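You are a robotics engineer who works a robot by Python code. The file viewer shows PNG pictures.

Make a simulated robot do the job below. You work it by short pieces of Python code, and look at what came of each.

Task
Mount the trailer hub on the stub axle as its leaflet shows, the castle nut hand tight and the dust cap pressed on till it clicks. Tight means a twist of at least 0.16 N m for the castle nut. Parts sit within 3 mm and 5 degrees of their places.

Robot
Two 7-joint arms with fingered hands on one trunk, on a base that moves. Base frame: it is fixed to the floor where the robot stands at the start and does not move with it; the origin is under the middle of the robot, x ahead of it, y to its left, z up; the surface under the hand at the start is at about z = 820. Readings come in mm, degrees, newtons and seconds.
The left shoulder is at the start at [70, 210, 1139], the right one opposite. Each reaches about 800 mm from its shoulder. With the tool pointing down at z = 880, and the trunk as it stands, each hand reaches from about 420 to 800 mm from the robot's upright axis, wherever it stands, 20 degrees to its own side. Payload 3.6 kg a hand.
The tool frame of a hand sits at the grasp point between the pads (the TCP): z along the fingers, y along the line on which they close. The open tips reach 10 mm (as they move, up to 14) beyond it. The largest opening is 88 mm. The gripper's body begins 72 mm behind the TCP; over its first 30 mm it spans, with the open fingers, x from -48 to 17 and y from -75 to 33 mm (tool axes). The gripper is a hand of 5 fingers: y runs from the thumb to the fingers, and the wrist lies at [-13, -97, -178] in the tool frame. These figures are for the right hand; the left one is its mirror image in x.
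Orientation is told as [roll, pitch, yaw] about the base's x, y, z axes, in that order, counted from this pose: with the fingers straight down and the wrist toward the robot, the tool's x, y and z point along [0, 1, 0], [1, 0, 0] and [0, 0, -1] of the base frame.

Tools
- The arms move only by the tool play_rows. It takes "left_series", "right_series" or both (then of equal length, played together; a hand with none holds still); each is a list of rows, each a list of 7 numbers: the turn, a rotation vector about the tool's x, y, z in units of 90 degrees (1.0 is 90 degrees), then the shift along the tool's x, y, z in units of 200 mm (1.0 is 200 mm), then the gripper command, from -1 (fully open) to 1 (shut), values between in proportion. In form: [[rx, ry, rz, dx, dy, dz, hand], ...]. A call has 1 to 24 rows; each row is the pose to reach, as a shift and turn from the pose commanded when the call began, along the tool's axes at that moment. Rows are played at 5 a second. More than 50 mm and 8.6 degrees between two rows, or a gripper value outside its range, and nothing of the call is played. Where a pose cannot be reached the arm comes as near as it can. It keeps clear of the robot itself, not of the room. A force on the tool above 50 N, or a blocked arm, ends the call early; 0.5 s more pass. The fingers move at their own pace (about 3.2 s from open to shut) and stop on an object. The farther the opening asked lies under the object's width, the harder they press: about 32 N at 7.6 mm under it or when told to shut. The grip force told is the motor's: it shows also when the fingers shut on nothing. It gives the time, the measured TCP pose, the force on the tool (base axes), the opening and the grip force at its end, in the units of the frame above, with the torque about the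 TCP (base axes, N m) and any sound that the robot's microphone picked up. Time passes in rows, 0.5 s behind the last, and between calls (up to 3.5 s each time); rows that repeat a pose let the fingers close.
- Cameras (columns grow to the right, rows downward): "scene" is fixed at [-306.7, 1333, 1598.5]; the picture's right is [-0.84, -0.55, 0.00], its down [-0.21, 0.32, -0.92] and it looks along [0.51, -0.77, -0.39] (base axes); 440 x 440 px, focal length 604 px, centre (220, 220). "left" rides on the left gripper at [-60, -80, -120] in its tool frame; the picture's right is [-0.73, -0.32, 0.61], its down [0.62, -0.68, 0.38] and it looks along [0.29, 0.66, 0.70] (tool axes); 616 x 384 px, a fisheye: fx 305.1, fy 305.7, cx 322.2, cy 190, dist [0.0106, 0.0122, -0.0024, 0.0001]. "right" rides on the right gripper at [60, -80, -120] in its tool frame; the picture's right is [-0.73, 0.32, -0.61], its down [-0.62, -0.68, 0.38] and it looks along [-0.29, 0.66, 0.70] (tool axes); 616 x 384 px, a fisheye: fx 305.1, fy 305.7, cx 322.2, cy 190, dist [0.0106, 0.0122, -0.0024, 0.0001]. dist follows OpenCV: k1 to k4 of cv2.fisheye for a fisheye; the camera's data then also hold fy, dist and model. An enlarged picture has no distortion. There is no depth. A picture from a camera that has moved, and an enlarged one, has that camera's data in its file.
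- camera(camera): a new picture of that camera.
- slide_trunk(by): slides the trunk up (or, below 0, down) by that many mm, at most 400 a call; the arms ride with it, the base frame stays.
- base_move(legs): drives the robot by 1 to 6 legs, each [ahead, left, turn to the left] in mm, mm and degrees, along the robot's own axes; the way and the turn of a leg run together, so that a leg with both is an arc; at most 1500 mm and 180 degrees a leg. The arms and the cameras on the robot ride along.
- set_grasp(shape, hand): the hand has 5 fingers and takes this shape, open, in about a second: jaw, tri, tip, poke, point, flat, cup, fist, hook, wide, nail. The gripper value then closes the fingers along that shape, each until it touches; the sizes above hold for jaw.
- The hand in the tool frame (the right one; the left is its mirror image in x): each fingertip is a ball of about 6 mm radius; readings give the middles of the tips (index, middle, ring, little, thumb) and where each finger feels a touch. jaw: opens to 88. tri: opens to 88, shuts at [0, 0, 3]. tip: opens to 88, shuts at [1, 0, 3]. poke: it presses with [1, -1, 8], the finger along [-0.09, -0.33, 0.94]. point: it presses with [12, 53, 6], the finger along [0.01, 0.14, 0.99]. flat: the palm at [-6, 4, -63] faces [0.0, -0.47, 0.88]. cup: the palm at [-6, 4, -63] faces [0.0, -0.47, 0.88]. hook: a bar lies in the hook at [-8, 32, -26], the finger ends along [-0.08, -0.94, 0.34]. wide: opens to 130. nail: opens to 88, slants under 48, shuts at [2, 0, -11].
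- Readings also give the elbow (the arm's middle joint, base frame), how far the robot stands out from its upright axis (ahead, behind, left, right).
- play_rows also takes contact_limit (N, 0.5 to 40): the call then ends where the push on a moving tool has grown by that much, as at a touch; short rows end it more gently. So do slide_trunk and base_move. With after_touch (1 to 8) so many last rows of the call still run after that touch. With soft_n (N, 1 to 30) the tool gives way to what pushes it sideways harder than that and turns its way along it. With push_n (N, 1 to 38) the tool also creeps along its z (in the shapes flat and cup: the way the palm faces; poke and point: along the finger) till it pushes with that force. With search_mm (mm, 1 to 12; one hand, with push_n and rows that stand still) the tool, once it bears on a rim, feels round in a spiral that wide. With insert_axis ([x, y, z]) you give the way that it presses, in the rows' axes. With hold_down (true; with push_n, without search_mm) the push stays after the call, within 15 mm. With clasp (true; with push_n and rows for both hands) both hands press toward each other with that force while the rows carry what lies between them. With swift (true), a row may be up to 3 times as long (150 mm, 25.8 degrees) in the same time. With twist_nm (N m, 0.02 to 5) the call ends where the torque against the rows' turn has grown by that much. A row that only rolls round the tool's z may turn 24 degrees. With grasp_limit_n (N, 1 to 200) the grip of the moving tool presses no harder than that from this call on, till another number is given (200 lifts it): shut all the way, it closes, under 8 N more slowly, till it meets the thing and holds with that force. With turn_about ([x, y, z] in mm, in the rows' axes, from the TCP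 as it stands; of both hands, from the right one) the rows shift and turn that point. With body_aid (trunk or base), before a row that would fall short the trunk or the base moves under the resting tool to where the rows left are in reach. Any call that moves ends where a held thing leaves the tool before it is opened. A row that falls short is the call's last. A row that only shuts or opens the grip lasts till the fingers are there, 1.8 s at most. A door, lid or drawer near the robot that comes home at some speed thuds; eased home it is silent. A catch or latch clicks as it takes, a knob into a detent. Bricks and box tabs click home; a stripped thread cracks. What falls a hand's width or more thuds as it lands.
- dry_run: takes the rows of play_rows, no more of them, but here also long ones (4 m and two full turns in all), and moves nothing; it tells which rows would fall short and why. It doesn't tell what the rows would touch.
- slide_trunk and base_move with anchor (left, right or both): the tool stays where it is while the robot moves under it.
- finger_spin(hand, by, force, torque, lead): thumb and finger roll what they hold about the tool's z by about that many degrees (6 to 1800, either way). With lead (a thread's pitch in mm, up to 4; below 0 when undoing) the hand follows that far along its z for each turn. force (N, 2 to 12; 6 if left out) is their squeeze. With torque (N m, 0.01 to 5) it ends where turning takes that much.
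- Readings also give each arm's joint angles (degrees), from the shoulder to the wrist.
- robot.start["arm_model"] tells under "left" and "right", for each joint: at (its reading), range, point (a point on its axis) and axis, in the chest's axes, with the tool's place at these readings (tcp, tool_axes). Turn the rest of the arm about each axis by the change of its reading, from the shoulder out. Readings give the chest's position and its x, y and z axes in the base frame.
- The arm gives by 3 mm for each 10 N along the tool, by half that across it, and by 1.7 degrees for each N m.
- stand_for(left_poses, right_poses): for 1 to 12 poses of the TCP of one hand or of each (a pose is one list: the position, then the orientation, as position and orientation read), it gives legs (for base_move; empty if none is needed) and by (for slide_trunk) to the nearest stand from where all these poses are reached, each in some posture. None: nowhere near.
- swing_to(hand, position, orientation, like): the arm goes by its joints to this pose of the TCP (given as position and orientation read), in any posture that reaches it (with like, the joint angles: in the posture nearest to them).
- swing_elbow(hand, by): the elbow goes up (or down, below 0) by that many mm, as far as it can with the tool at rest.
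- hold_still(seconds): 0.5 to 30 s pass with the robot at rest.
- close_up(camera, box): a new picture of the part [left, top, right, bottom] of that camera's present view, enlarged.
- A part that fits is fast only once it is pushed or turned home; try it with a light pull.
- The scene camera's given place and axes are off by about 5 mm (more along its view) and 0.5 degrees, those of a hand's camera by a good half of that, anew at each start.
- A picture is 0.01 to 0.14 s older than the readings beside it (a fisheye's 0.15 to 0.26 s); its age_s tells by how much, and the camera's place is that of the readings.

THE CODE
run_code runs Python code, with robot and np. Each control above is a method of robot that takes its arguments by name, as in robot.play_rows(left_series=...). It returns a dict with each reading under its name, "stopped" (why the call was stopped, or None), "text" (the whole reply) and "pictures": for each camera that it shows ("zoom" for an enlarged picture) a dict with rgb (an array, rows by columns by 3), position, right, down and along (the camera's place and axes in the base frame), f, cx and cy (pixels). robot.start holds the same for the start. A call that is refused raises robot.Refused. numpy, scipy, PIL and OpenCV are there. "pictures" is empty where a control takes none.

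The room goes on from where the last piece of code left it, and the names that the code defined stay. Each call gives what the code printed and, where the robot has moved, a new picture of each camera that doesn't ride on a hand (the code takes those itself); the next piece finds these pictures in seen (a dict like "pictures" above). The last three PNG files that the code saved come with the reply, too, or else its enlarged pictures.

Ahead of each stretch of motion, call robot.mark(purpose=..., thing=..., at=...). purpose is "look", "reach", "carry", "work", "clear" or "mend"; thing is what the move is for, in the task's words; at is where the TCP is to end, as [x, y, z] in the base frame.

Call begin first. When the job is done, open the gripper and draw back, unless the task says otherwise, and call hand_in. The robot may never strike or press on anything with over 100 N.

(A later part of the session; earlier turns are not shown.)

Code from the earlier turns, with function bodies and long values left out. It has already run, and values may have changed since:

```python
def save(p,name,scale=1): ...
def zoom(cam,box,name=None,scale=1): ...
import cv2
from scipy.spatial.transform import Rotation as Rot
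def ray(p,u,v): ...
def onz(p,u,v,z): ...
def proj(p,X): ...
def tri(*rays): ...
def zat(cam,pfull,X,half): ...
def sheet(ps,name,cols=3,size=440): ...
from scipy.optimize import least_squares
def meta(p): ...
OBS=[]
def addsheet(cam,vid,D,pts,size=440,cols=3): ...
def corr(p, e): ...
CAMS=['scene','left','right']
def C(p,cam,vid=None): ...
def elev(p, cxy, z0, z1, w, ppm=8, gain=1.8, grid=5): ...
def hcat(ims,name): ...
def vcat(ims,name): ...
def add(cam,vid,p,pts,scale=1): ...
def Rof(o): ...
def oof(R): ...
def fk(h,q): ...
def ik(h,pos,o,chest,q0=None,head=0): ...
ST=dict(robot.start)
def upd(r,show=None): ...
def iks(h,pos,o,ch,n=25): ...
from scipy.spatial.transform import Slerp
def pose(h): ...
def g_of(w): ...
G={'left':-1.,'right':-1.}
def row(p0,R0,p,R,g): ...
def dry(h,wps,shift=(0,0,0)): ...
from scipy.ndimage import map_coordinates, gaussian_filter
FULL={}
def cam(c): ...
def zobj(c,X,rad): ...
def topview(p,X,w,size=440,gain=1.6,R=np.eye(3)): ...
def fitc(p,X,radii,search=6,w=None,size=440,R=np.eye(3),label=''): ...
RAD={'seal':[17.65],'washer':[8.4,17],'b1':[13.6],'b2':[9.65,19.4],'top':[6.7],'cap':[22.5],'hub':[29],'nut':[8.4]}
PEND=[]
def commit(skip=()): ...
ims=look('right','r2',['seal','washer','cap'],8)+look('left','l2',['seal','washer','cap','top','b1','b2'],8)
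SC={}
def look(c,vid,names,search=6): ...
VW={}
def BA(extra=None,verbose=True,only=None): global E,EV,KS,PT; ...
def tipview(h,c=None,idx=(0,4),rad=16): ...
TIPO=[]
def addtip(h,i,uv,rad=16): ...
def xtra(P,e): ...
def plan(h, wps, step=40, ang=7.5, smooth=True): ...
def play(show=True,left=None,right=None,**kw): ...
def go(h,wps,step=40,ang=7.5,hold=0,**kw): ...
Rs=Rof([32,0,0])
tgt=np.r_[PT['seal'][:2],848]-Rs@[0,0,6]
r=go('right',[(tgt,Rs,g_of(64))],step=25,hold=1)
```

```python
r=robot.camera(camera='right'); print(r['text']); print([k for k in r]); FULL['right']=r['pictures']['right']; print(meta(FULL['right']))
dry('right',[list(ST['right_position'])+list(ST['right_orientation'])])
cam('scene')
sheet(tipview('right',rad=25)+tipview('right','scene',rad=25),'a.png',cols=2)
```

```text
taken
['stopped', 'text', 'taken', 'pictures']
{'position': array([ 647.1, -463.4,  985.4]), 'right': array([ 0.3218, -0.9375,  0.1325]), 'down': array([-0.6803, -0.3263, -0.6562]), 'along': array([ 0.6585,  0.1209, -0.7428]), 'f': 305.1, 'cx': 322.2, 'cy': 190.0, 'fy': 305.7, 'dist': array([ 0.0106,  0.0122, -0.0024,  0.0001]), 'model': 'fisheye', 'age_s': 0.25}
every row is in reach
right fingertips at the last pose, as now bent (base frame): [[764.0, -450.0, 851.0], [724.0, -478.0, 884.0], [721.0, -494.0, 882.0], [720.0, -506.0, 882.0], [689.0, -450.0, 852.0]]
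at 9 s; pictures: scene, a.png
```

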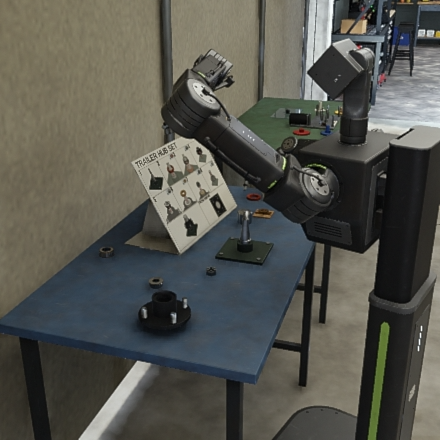

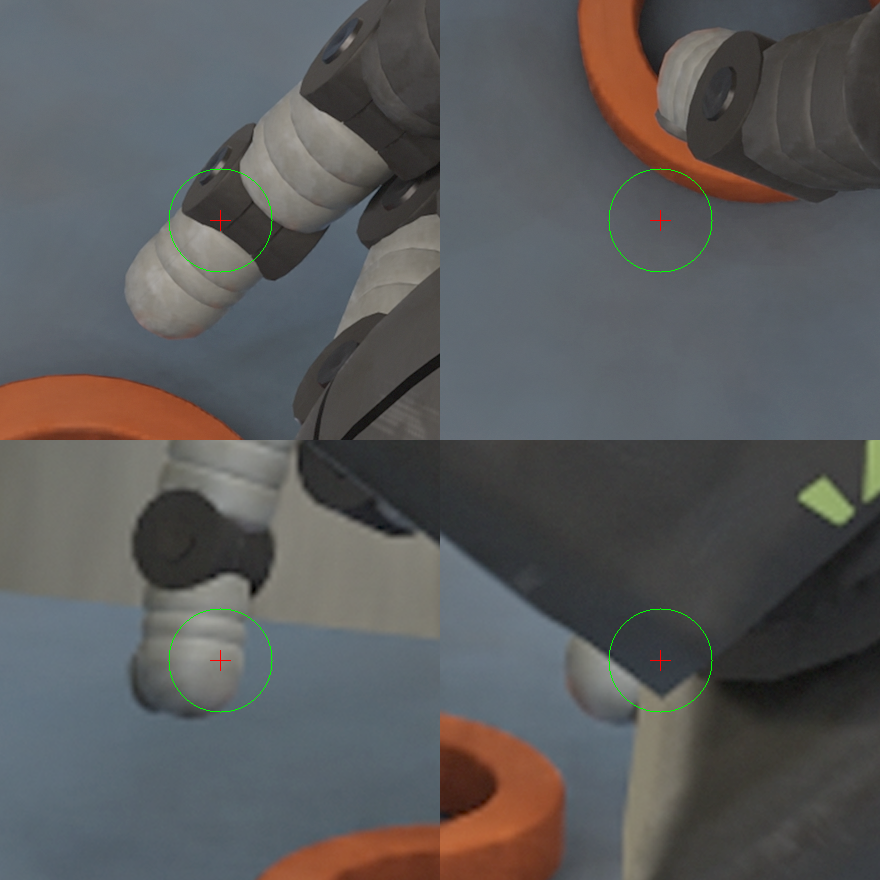

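```python
r=upd(robot.hold_still(seconds=0.5),'right')
save(cam('right'),'b.png',2); cam('scene')
sheet(tipview('right',rad=25)+tipview('right','scene',rad=60),'a.png',cols=2)
```

```text
t 9.0 stopped: None | pos [727.2, -451.8, 851.9] [31.9, 0.0, -0.1] F [0.1, -0.1, 0.3] T [0.0, -0.02, 0.0] open 65.0 grip 0.0
  tips [[0.0, 38.2, 2.8], [-7.5, -3.3, -38.6], [-20.8, -6.2, -46.3], [-30.8, -7.0, -52.5], [-0.4, -38.7, 3.5]] q [48.7, 61.7, -49.2, 56.8, 114.1, -53.4, -16.6]
   {'left_mean force': [-0.01, 0.08, 0.0], 'right_mean force': [-0.05, -0.17, 0.29]}
at 9 s; pictures: scene, b.png, a.png
```

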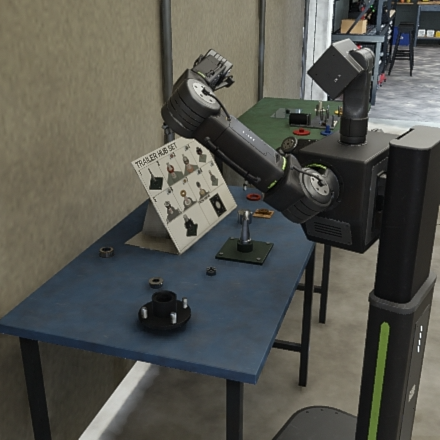

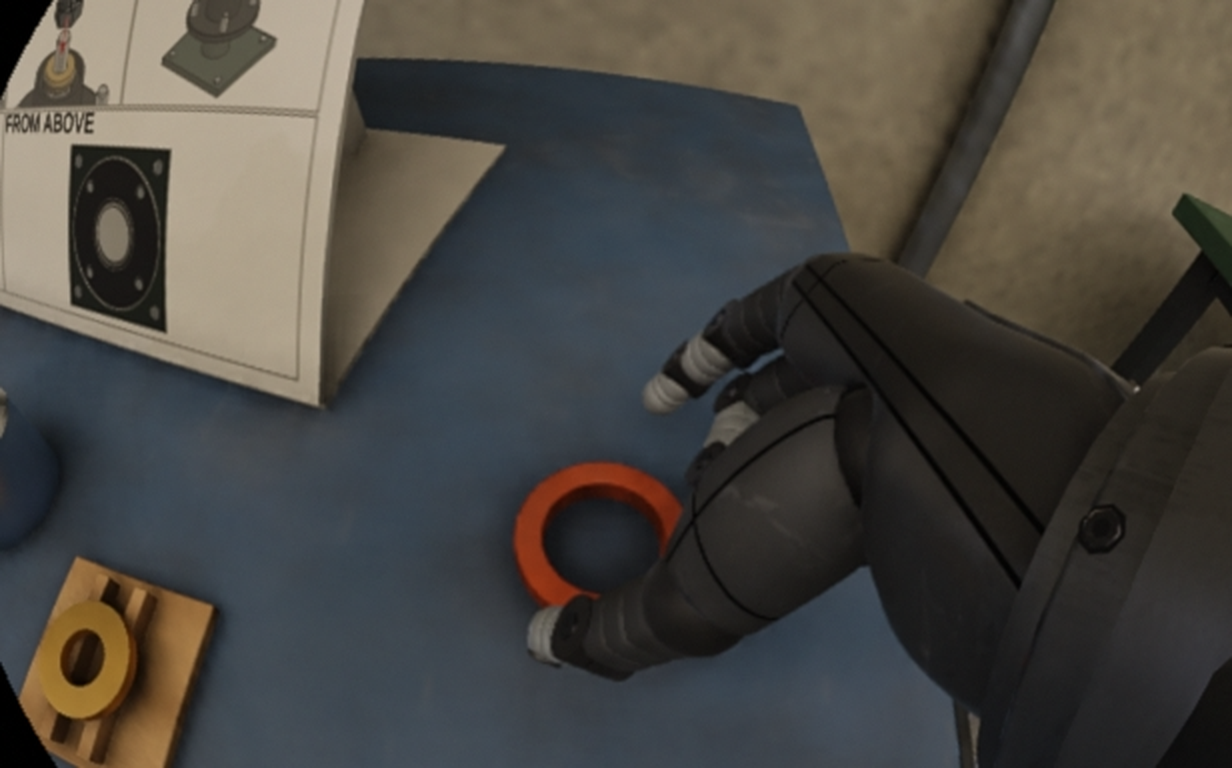

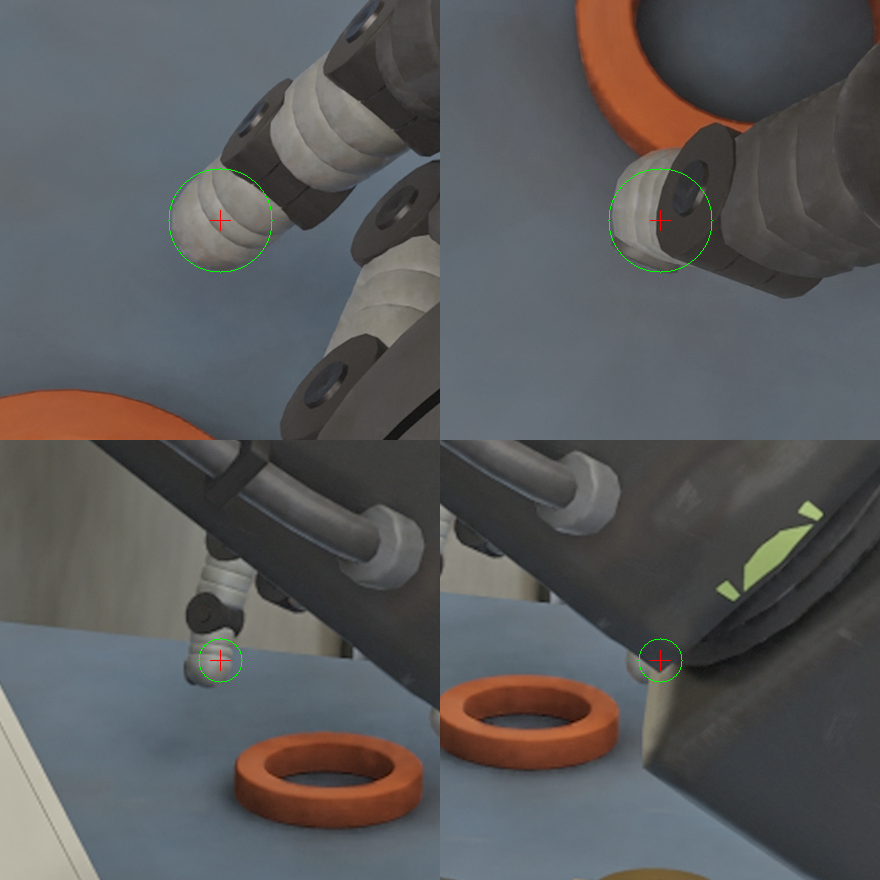

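```python
PEND.clear(); look('right','r3',['seal','washer'],4); commit(); BA(xtra,only=['seal','washer','top'])
def local(c,n,vid):
    o=[o for o in OBS if o[1]==vid and o[3]==n][0]; q=C(o[2],c); O,d=ray(q,o[4],o[5]); return O+d*SC[(vid,n)]*(1+KS.get(n,0))
X=local('right','seal','r3'); print(X)
tgt=np.r_[X[:2],X[2]-8+5.0]-Rs@[0,-0.2,3.4]
robot.mark(purpose='reach',thing='seal',at=[float(x) for x in tgt])
r=go('right',[(tgt+[0,0,5],Rs,None,5),(tgt,Rs,None,1.3)],contact_limit=3)
save(cam('right'),'b.png',2); cam('scene'); save(zobj('scene',PT['seal'],55),'a.png',2)
```

```text
r3 seal [ 728.48 -448.8   826.78] d [-0.72 -0.22] scale 1.0
r3 washer [ 621.64 -334.69  833.68] d [-1.42 -0.27] scale 1.004
scene [-1.1  1.9  3.1] [-0.07 -0.19 -0.18] +- [2.6 3.  4.5] [0.09 0.08 0.17]
left [-2.2  2.2 -4.5] [-0.1  -0.06  0.05] +- [0.5 0.5 0.7] [0.14 0.13 0.11]
right [ 3.1 -2.1  3.3] [-0.12 -0.11 -0.11] +- [0.4 0.6 0.8] [0.16 0.14 0.12]
top [522.7 -50.1 951.6] [0.6 0.6 1. ] 0.017
washer [ 622.5 -334.8  834.2] [0.6 0.6 1. ] -0.001
seal [ 728.5 -448.7  827.5] [0.7 0.5 1.1] -0.005
worst [('s', 'top', 0.62), ('l0', 'top', 0.55), ('l0', 'seal', 0.53), ('s', 'nut', 0.45), ('l2', 'b1', 0.41)] cost 25.8
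[ 728.05501272 -448.89011412  827.63677927]
t 11.0 stopped: None | pos [729.2, -450.7, 829.6] [31.9, 0.0, -0.1] F [0.6, 0.3, -0.2] T [0.03, -0.03, -0.02] open 65.0 grip 0.1
  tips [[0.0, 38.2, 2.8], [-7.5, -3.3, -38.6], [-20.8, -6.2, -46.3], [-30.8, -7.0, -52.5], [-0.4, -38.7, 3.5]] q [47.2, 59.4, -48.5, 53.5, 114.7, -52.7, -19.8]
   {"right joints allow a turn about the tool's z of": [100.0, -20.0]}
at 11 s; pictures: scene, b.png, a.png
```

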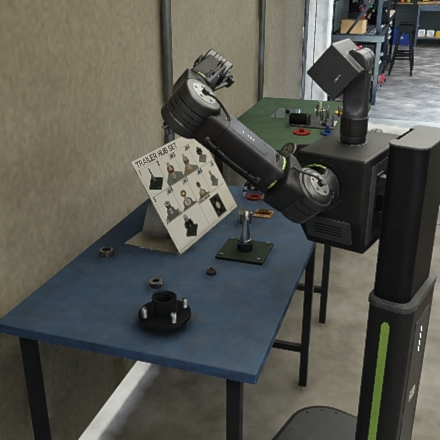

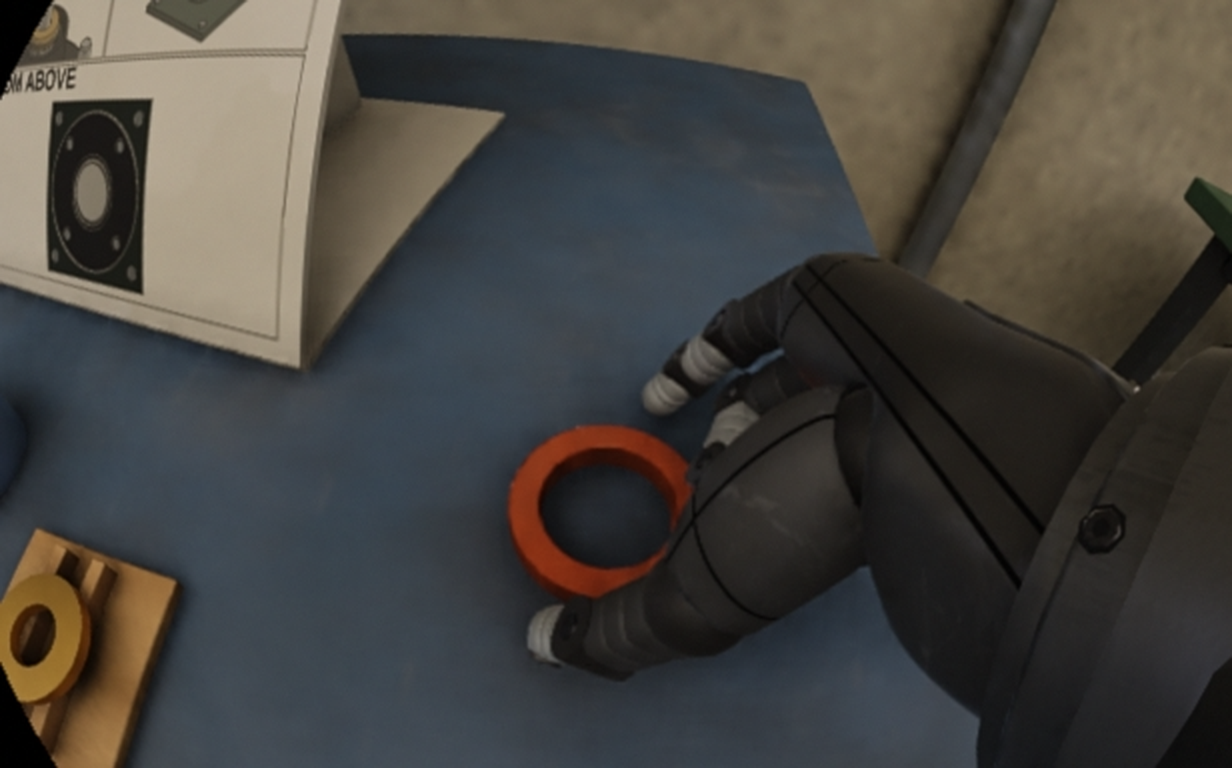

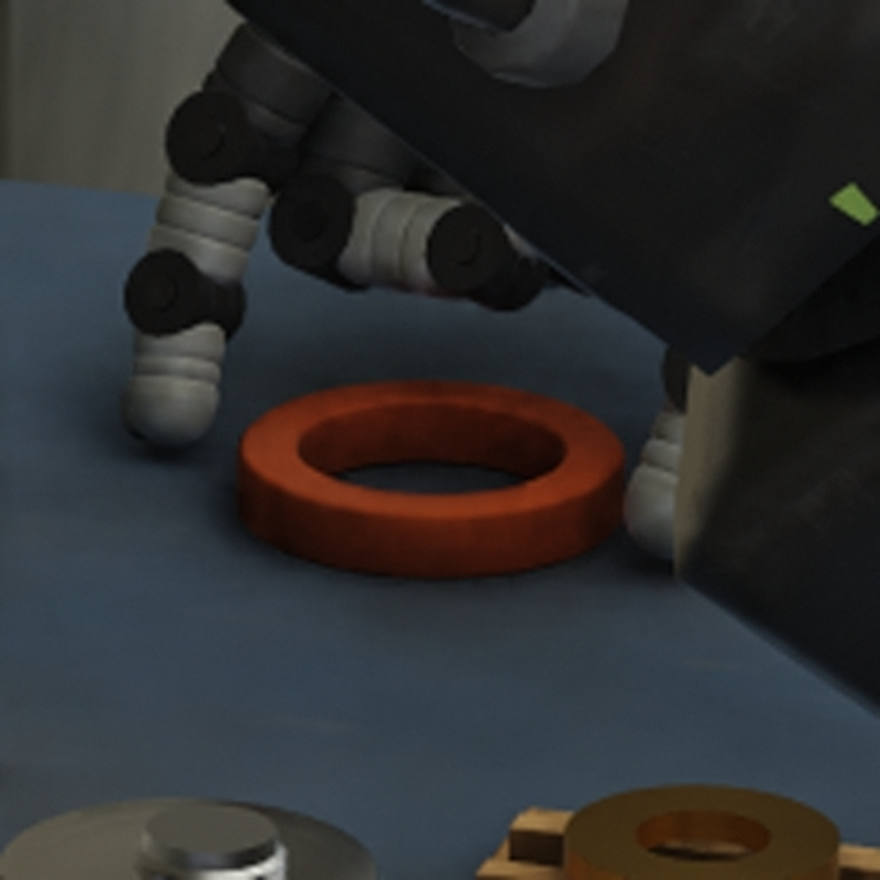

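```python
look('right','r4',['seal'],3); commit(); X=local('right','seal','r4'); p0,R0=pose('right'); print(X,R0.T@(X-p0))
r=go('right',[(p0+[-0.6,0,-2.5],None,None,0.9)],contact_limit=2.5,hold=1); print(r['text'])
```

```text
r4 seal [ 727.9  -449.1   827.49] d [-0.57 -0.36] scale 0.993
[ 727.99517826 -449.08064198  827.30739115] [ 0.16149938 -1.20764622  2.80097835]
t 12.2 stopped: stopped in row 4 (right hand): the force on the tool changed by as much as was asked; the commanded pose now lies on the row's line, as far along as the tool got | pos [729.4, -450.3, 829.2] [31.9, 0.1, -0.1] F [-0.2, 0.3, 0.8] T [0.02, 0.05, -0.03] open 64.9 grip 0.0
  tips [[0.0, 38.2, 2.8], [-7.5, -3.3, -38.6], [-20.8, -6.2, -46.3], [-30.8, -7.0, -52.5], [1.3, -39.5, 3.0]] q [47.2, 59.2, -48.5, 53.4, 114.5, -52.8, -19.8]
   {'right_touch': [None, None, None, None, [-4.2, -42.5, 8.6]], "right joints allow a turn about the tool's z of": [100.0, -20.0], 'stopped in row 4 (right hand)': "the force on the tool changed by as much as was asked; the commanded pose now lies on the row's line, as far along as the tool got"}
clock: 12.2
left_position: [626.7, 78.2, 1191.7]
left_orientation: [0.0, 0.1, -0.5]
left_wrist_force: [0.3, -0.2, -0.1]
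left_wrist_torque: [0.0, -0.01, 0.0]
left_opening: 87.9
left_gripper_force: 0.1
left_shape: jaw
left_fingertips: [[-4.7, 49.5, 1.6], [9.2, 50.5, 2.5], [21.9, 49.9, 0.4], [35.7, 48.1, -16.3], [-0.3, -50.5, 1.6]]
left_joint angles: [137.7, 34.4, -103.0, 107.1, 96.4, -80.9, 71.3]
left_elbow: [406.4, 356.2, 1333.6]
right_position: [729.4, -450.3, 829.2]
right_orientation: [31.9, 0.1, -0.1]
right_wrist_force: [-0.2, 0.3, 0.8]
right_wrist_torque: [0.02, 0.05, -0.03]
right_opening: 64.9
right_gripper_force: 0.0
right_shape: tip
right_fingertips: [[0.0, 38.2, 2.8], [-7.5, -3.3, -38.6], [-20.8, -6.2, -46.3], [-30.8, -7.0, -52.5], [1.3, -39.5, 3.0]]
right_touch: [-, -, -, -, [-4.2, -42.5, 8.6]]
right_joint angles: [47.2, 59.2, -48.5, 53.4, 114.5, -52.8, -19.8]
right_elbow: [358.1, -463.7, 1034.4]
right joints allow a turn about the tool's z of: [100.0, -20.0]
trunk travel left (down, up): [-675.0, 265.0]
robot x, y, heading: [149.0, -0.1, -0.4]
stands out: [632.0, 267.0, 425.0, 611.0]
chest position: [151.0, -2.2, 1138.3]
chest axes: [[1.0, -0.0091, -0.0024], [0.0091, 1.0, 0.001], [0.0024, -0.001, 1.0]]
stopped in row 4 (right hand): the force on the tool changed by as much as was asked; the commanded pose now lies on the row's line, as far along as the tool got
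at 12 s; pictures: scene, 132_zoom.png
```

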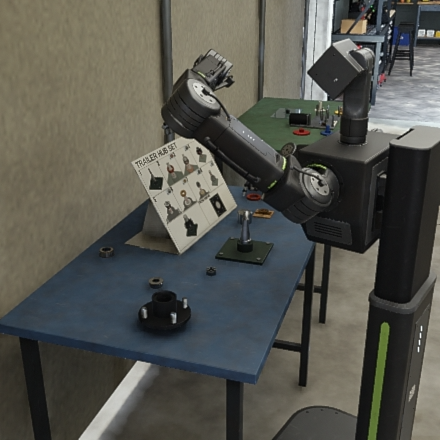

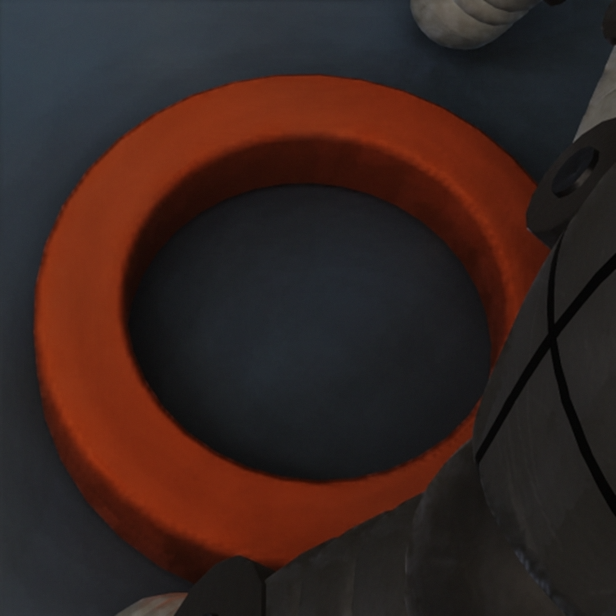

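```python
p0,R0=pose('right')
r=go('right',[(p0+[0,0,-0.4],None,1.)],hold=2,grasp_limit_n=8)
save(cam('right'),'b.png',2); cam('scene'); save(zobj('scene',PT['seal'],55),'a.png',2)
```

```text
t 14.3 stopped: None | pos [729.4, -450.5, 829.5] [31.9, 0.0, -0.1] F [-0.4, -0.1, 0.7] T [0.03, 0.02, 0.05] open 45.3 grip 7.9
  tips [[-0.1, 27.1, 3.4], [-6.8, -2.9, -46.8], [-21.5, -5.5, -51.3], [-29.6, -6.7, -57.8], [1.2, -31.8, 2.6]] q [47.3, 59.2, -48.5, 53.3, 114.6, -52.8, -19.8]
   {'left_mean force': [-0.09, 0.46, 0.03], 'right_mean force': [-0.53, -0.13, 1.79], 'right_touch': [[-0.1, 23.2, 3.4], None, None, None, [0.0, -29.3, 4.0]], "right joints allow a turn about the tool's z of": [100.0, -20.0]}
at 14 s; pictures: scene, b.png, a.png
```

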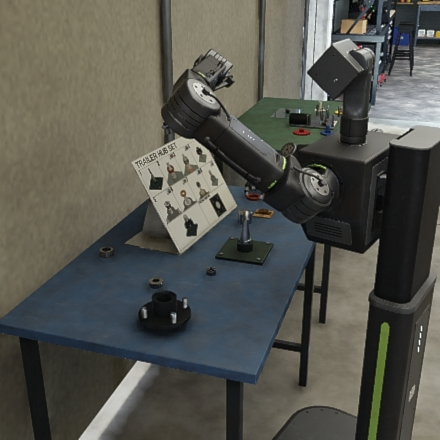

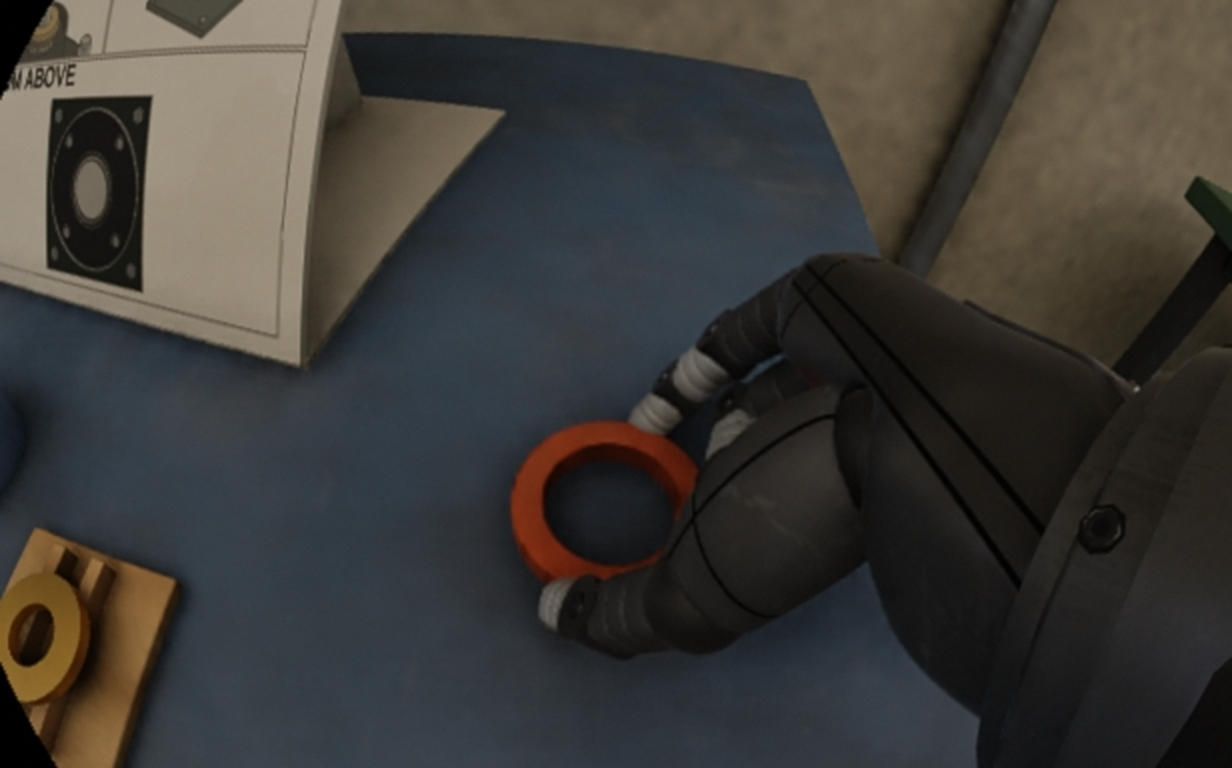

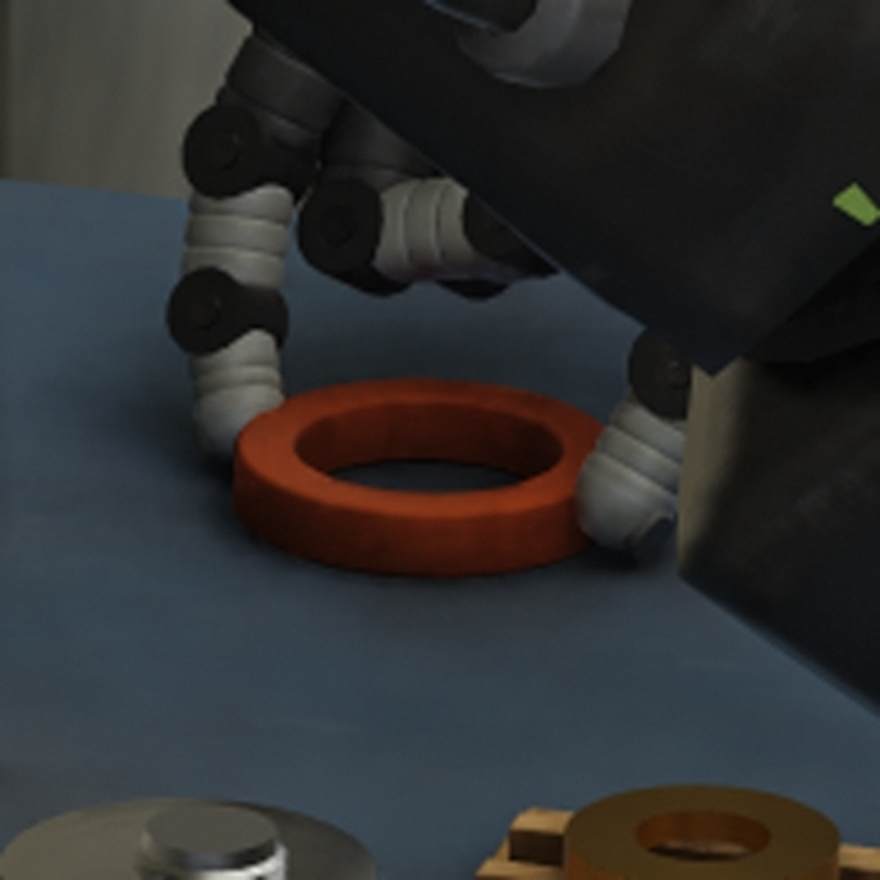

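```python
p0,R0=pose('right'); PEND.clear(); look('right','tmp',['seal'],3); o=PEND.pop(); O,d=ray(C(o[2],'right'),o[4],o[5]); Xs=O+d*SC[('tmp','seal')]*(1+KS['seal']); HELD={'right':R0.T@(Xs-p0)}; print(HELD)
Ra=Rof([32,0,35]); tgt=np.r_[PT['top'][:2],974]-Ra@HELD['right']
dry('right',[list(p0+[0,0,40])+[32,0,0],[650,-370,930,32,0,10],[560,-190,980,32,0,25],list(tgt)+[32,0,35],list(tgt-[0,0,118])+[32,0,35]])
robot.mark(purpose='carry',thing='seal',at=[float(x) for x in tgt-[0,0,114]])
r=go('right',[(p0+[0,0,16],None,None,8),(p0+[-5,3,45],None,None,15)])
save(cam('right'),'b.png',2)
```

```text
tmp seal [ 729.39 -449.38  827.49] d [ 0.93 -0.64] scale 1.004
{'right': array([ 0.44656115, -0.74117498,  1.11981043])}
every row is in reach
right fingertips at the last pose, as now bent (base frame): [[544.0, -34.0, 853.0], [538.0, -77.0, 892.0], [544.0, -91.0, 889.0], [549.0, -100.0, 888.0], [495.0, -67.0, 854.0]]
t 15.7 stopped: None | pos [722.5, -449.2, 874.8] [31.8, 0.0, -0.1] F [-0.4, 0.2, -0.8] T [-0.01, -0.03, -0.03] open 45.3 grip 7.8
  tips [[-0.1, 27.1, 3.4], [-7.5, -1.5, -48.5], [-23.1, -4.8, -55.0], [-30.8, -5.5, -59.1], [1.2, -31.8, 2.6]] q [48.8, 64.4, -48.2, 61.9, 112.4, -54.0, -12.2]
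   {'right_touch': [[-0.4, 22.5, 3.5], None, None, None, [1.2, -27.1, 2.3]], "right joints allow a turn about the tool's z of": [100.0, -30.0]}
at 16 s; pictures: scene, b.png
```

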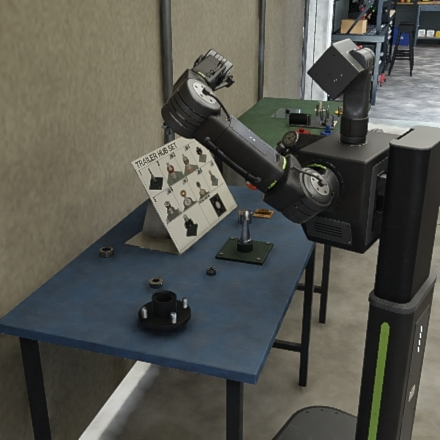

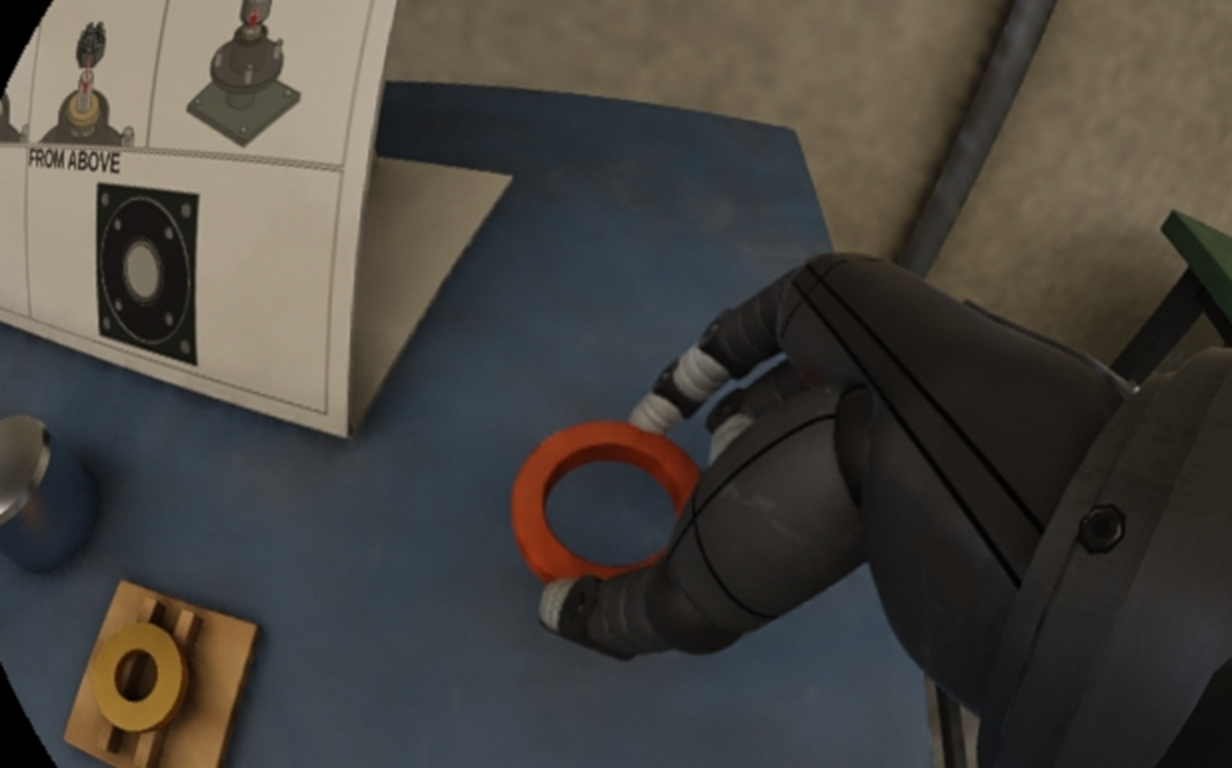

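```python
from scipy.interpolate import CubicSpline, PchipInterpolator
def curve(h,pts,o1=None,g=None,step=38,ang=7.5,n=None,t0=0.,t1=1.):
    p,R=pose(h); P=np.array([p]+[np.array(x,float) for x in pts]); s=np.r_[0,np.cumsum(np.linalg.norm(np.diff(P,axis=0),axis=1))]
    cs=PchipInterpolator(s,P); R1=R if o1 is None else (Rof(o1) if np.ndim(o1)==1 else o1); a=np.degrees(Rot.from_matrix(R.T@R1).magnitude())
    n=n or int(np.ceil(max(s[-1]/step,a/ang/(t1-t0))))+2
    w=np.ones(n); w[0]=w[-1]=.33; w[1]=w[-2]=.67; t=np.cumsum(w)/w.sum(); sl=Slerp([0,1],Rot.from_matrix([R,R1]))
    return [(cs(min(x,1)*s[-1]),sl(np.clip((x-t0)/(t1-t0),0,1)).as_matrix(),G[h] if g is None else g) for x in t]
x=curve('right',[[650,-370,935],[560,-190,978],tgt],Ra)
r=play(right=x+[x[-1]]*2)
save(cam('right'),'b.png',2); cam('left'); cam('scene')
def fitring(c,X,n0,radii,search=4,label=''):
    # centre (3D, from size) and normal of a ring's face
    z=zobj(c,X,max(radii)+search+8); p=C(z,c); n0=np.array(n0,float); n0/=np.linalg.norm(n0)
    Rm=Rot.align_vectors([n0],[[0,0,1]])[0].as_matrix(); X1,s,_=fitc(p,X,radii,search,R=Rm); X1=p['position']+(X1-p['position'])/s
    f=gaussian_filter(255*(p['rgb']/255.)**(1/1.6),(1.5,1.5,0)); gy,gx=np.gradient(f,axis=(0,1)); th=np.linspace(0,2*np.pi,180,endpoint=False)
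    def pts(x,r_):
        Q=Rot.from_rotvec(Rm@np.r_[x[3:]*.03,0]).as_matrix()@Rm; return proj(p,X1+x[:3]+r_*(np.outer(np.cos(th),Q[:,0])+np.outer(np.sin(th),Q[:,1]))),Q
    def sc(x):
        t=0
        for r_ in radii:
            uv=pts(x,r_)[0]; tg=np.roll(uv,1,0)-np.roll(uv,-1,0); tg/=np.linalg.norm(tg,axis=1)[:,None]; cc=[uv[:,1]-.5,uv[:,0]-.5]
            t+=np.mean(sum((map_coordinates(gx[...,k],cc,order=1)*tg[:,1]-map_coordinates(gy[...,k],cc,order=1)*tg[:,0])**2 for k in range(3))**.25)
        return -t
    from scipy.optimize import minimize
    o=min((minimize(sc,x0,method='Nelder-Mead',options=dict(initial_simplex=x0+np.r_[np.zeros((1,5)),.5*np.eye(5)],xatol=.01,maxfev=900)) for x0 in [np.r_[0,0,0,a,b] for a,b in((0,0),(1.5,0),(-1.5,0),(0,1.5),(0,-1.5))]),key=lambda o:o.fun)
    im=(255*(p['rgb']/255.)**(1/1.6)).astype(np.uint8).copy()
    for r_ in radii:
        for u,v in pts(o.x,r_)[0][::3]: cv2.circle(im,(int(u),int(v)),1,(0,255,0),-1)
    n=pts(o.x,1)[1][:,2]; print(label,c,'centre',(X1+o.x[:3]).round(2),'tilt x,y deg',np.degrees(n[:2]).round(1))
    return X1+o.x[:3],n,im
p0,R0=pose('right'); Xg=p0+R0@HELD['right']
f1=fitring('right',Xg,[0,0,1],[17.56]); f2=fitring('left',Xg,[0,0,1],[17.56]); f3=fitring('scene',Xg,[0,0,1],[17.56],6)
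sheet([f1[2],f2[2],f3[2]]+look('right','r5',['top'],4)+look('left','l3',['top'],4),'a.png')
```

```text
t 18.7 stopped: stopped in row 13 (right hand): the held thing left the tool; the commanded pose is now the measured one | pos [532.8, -90.5, 975.0] [31.7, 0.2, 31.8] F [0.1, -0.1, 0.3] T [0.01, -0.02, -0.04] open 15.8 grip 0.0
  tips [[0.5, 13.3, 2.8], [-7.4, -2.7, -38.9], [-20.0, -6.9, -45.6], [-30.2, -7.9, -52.4], [-0.3, -15.1, 1.9]] q [53.7, 62.5, -53.4, 134.0, 82.6, -56.4, 43.3]
   {"right joints allow a turn about the tool's z of": [150.0, -100.0], 'heard': 'thud', 'stopped in row 13 (right hand)': 'the held thing left the tool; the commanded pose is now the measured one'}
 right centre [530.87 -87.53 976.84] tilt x,y deg [-2.7 -2.4]
 left centre [536.76 -96.23 969.9 ] tilt x,y deg [ 0.9 -2.4]
 scene centre [ 541.3  -111.39  964.27] tilt x,y deg [-3.  -0.6]
r5 top [523.67 -47.83 951.61] d [0.97 2.26] scale 1.136
l3 top [519.55 -50.81 951.61] d [-3.15 -0.72] scale 1.024
at 19 s; pictures: scene, b.png, a.png
```

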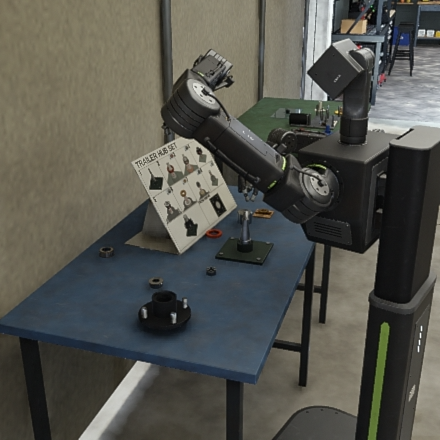

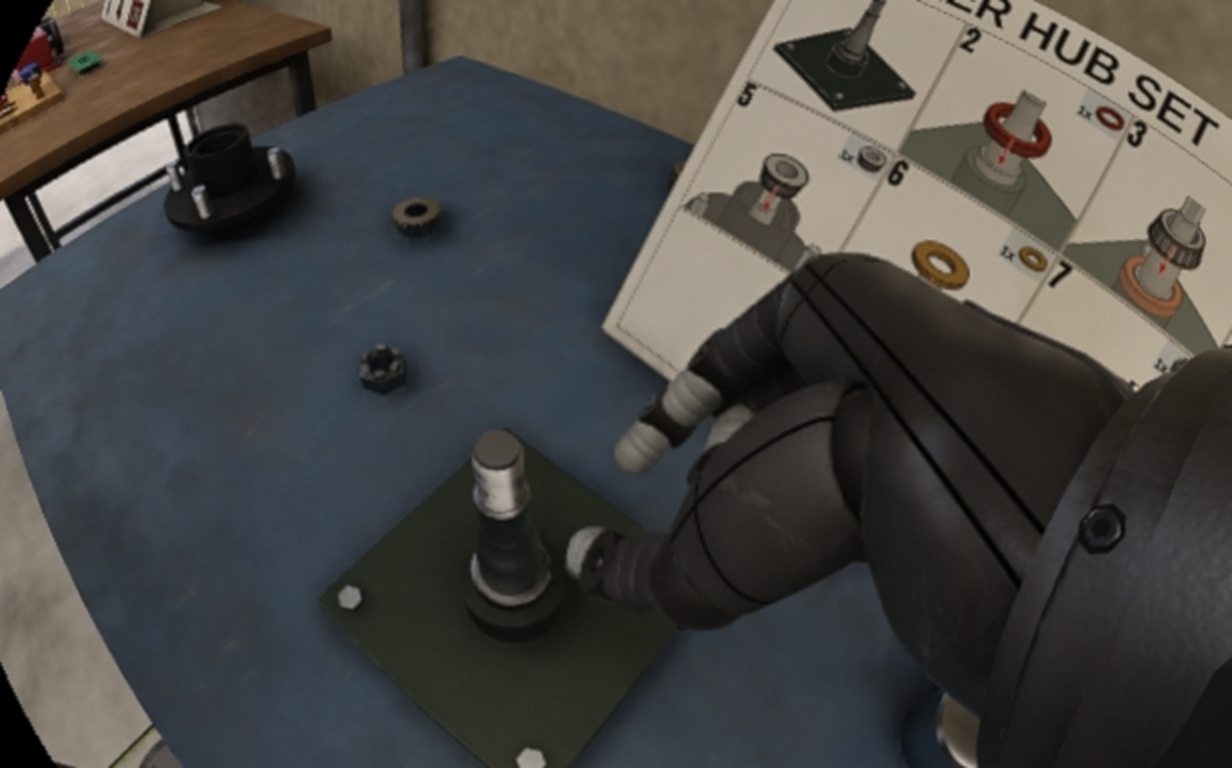

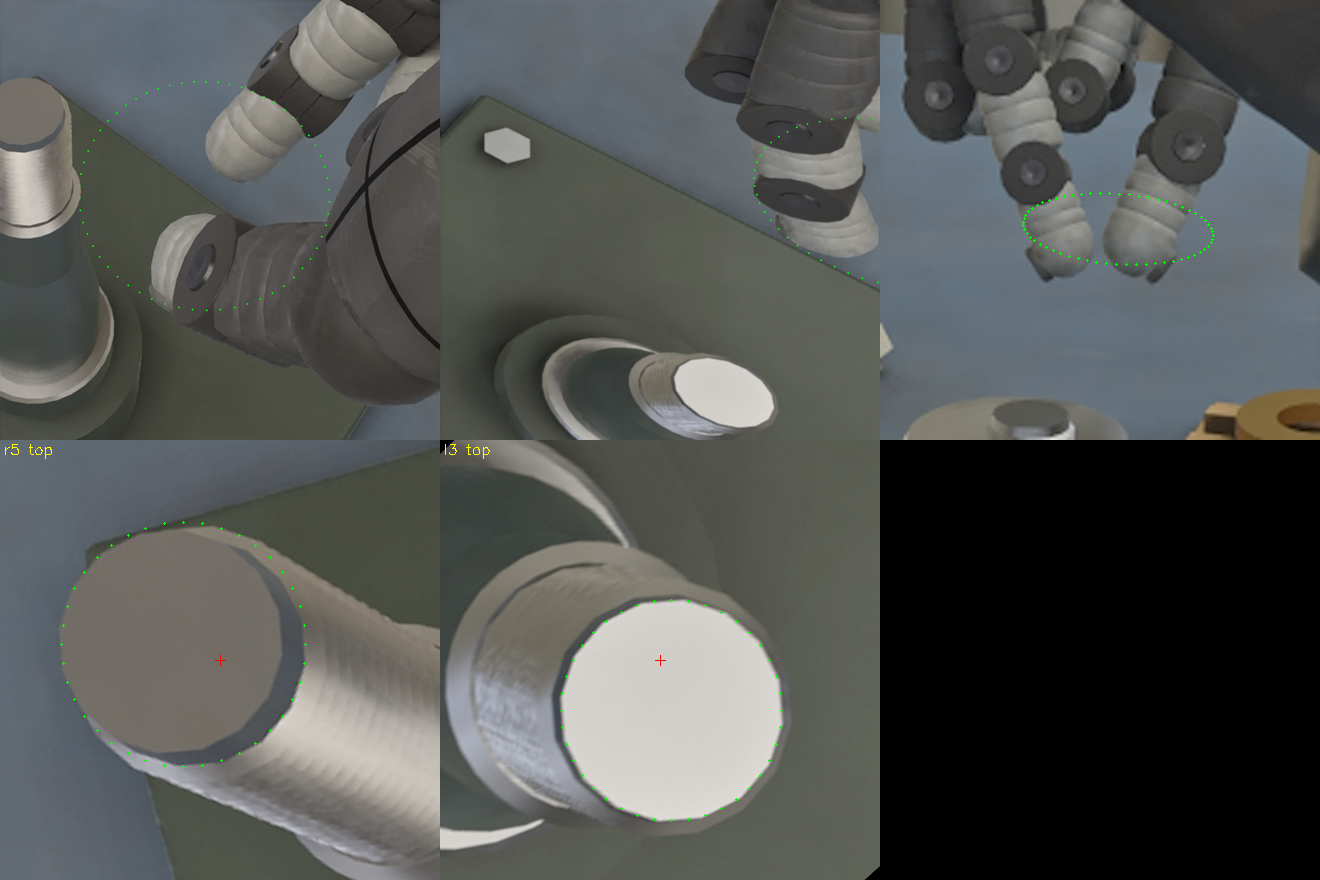

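```python
PEND.clear()
r=upd(robot.hold_still(seconds=0.5),'right')
cam('scene'); save(cam('left'),'b.png',2); cam('right')
Xs=onz(C(FULL['scene'],'scene'),213.5,233,827); print(Xs)
sheet([zobj('scene',Xs,70),zobj('left',Xs,70)],'a.png',cols=2,size=700)
```

```text
t 19.8 stopped: None | pos [533.1, -90.8, 974.9] [31.8, 0.1, 31.8] F [0.2, -0.6, -1.5] T [-0.02, -0.02, 0.0] open 0.1 grip 3.4
  tips [[2.6, 3.2, 2.5], [-7.0, -3.6, -40.6], [-19.6, -6.0, -47.6], [-30.0, -7.4, -53.2], [-0.5, -6.5, 2.6]] q [53.6, 62.6, -53.3, 133.9, 82.8, -56.3, 43.2]
   {'left_mean force': [-0.16, -0.26, 0.33], 'right_mean force': [-0.13, -0.33, 0.06]}
[666.79906092 -97.81353374 827.        ]
at 20 s; pictures: scene, b.png, a.png
```

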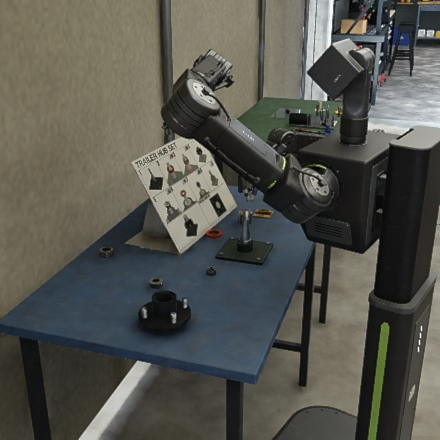

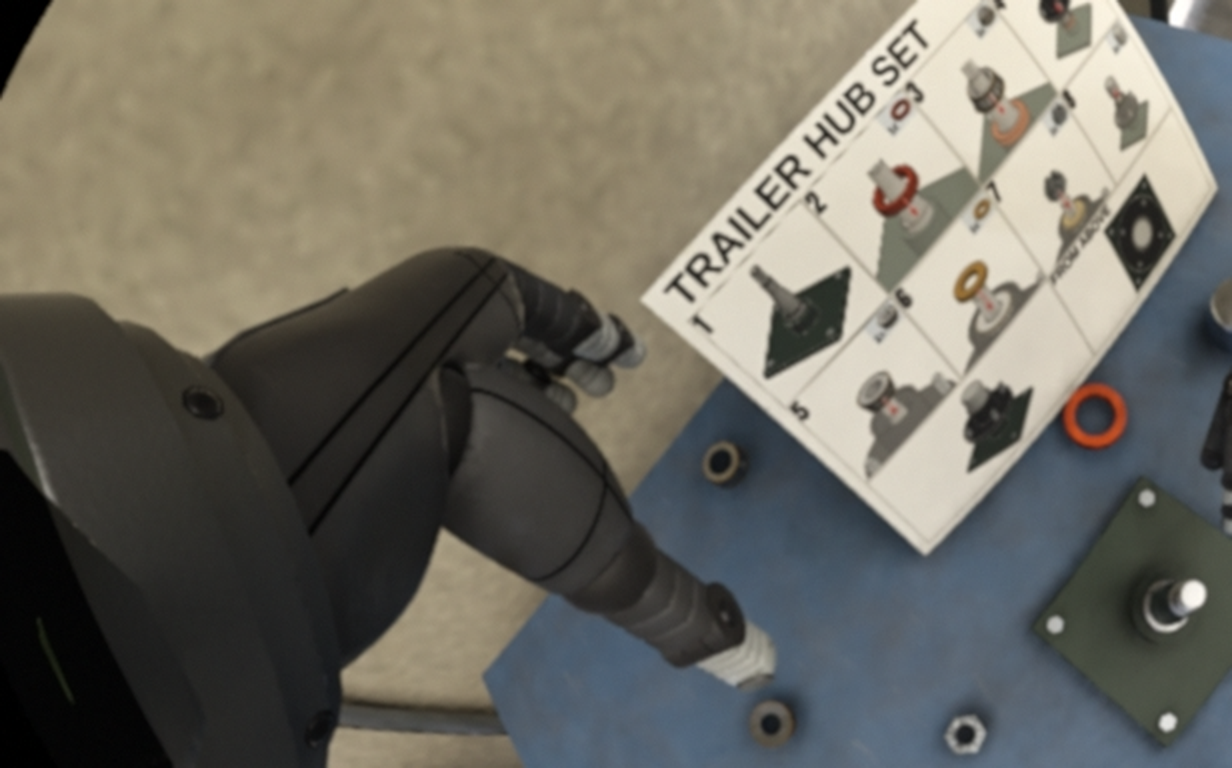

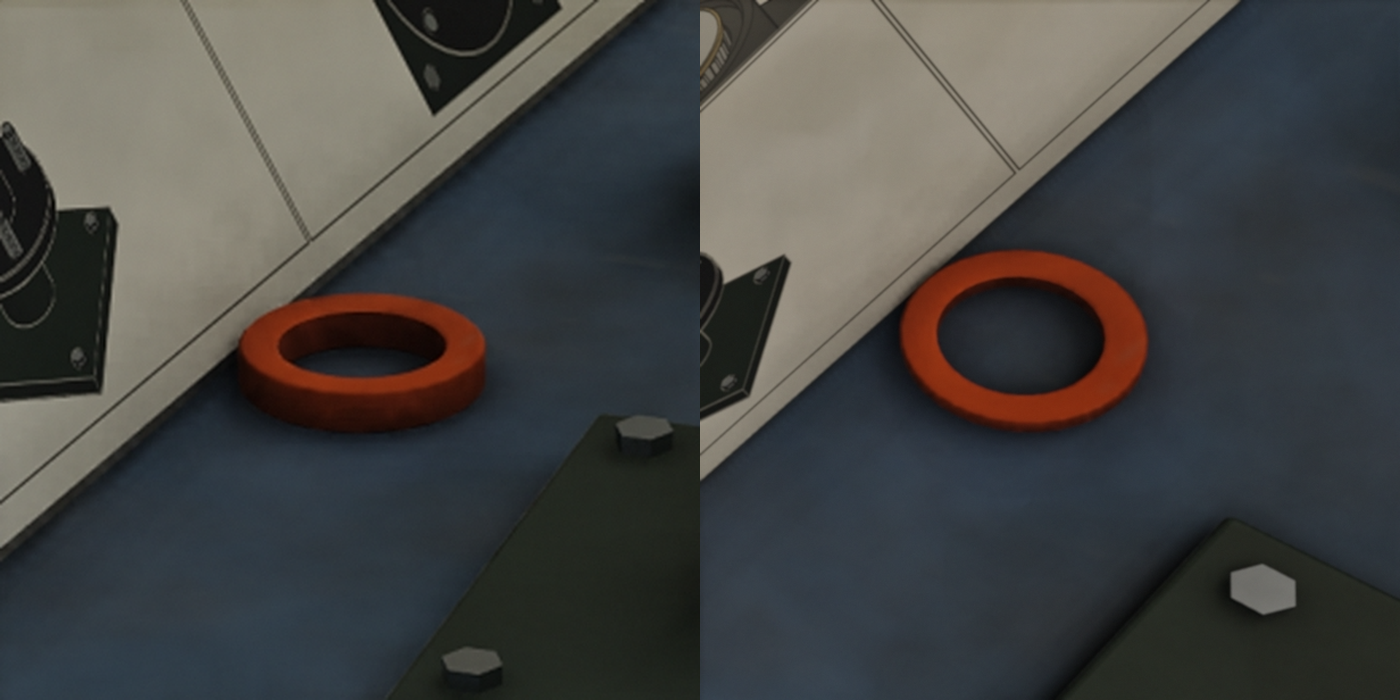

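```python
import glob
fs=sorted(glob.glob('*_right.png')); print(fs)
```

```text
[]
at 20 s; pictures: none, as the robot has not moved
```

```python
RAD['seal2']=[17.56]; PT['seal2']=np.array([666.8,-97.8,827.5]); VW.update({'l2':4,'r2':4})
ims=look('scene','s',['seal2'],4)+look('left','l3',['seal2','top','b1','b2'],5)
RAD['top']=[6.82]
for k in list(SC):
    if k[1]=='top': SC[k]*=6.82/6.7
PT['top']=PT['top']+[1,3,0]
ims+=look('right','r5',['top'],1)+look('right','r5',['b2'],7)
sheet(ims,'a.png',cols=4,size=350)
robot.mark(purpose='mend',thing='seal',at=[667,-98,829])
r=upd(robot.set_grasp(shape='tri',hand='right'),'right'); G['right']=-1.
cam('scene'); save(zobj('scene',np.array(ST['right_position'])+[0,-15,30],70),'b.png',2)
```

```text
s seal2 [666.87 -99.46 827.5 ] d [ 0.07 -1.66] scale 0.977
l3 seal2 [ 665.19 -101.12  827.5 ] d [-1.61 -3.32] scale 0.987
l3 top [519.65 -50.71 951.61] d [-3.05 -0.62] scale 1.025
l3 b1 [850.38 186.55 833.31] d [-1.78  0.57] scale 1.002
l3 b2 [609.65 253.57 832.55] d [-2.67  0.83] scale 1.01
r5 top [523.89 -46.98 951.61] d [0.19 0.11] scale 1.013
r5 b2 [613.94 257.74 832.55] d [1.61 4.99] scale 1.017
t 20.7 stopped: None | pos [533.1, -90.8, 975.0] [31.8, 0.1, 31.8] F [0.0, -0.1, -0.1] T [0.0, -0.02, -0.01] open 78.8 grip 0.1
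  tips [[8.0, 45.6, 3.8], [-7.9, 43.4, 4.2], [-19.9, -5.9, -48.1], [-30.7, -7.3, -54.4], [0.5, -48.5, 1.7]] q [53.7, 62.6, -53.3, 133.9, 82.8, -56.3, 43.2]
at 21 s; pictures: scene, a.png, b.png
```

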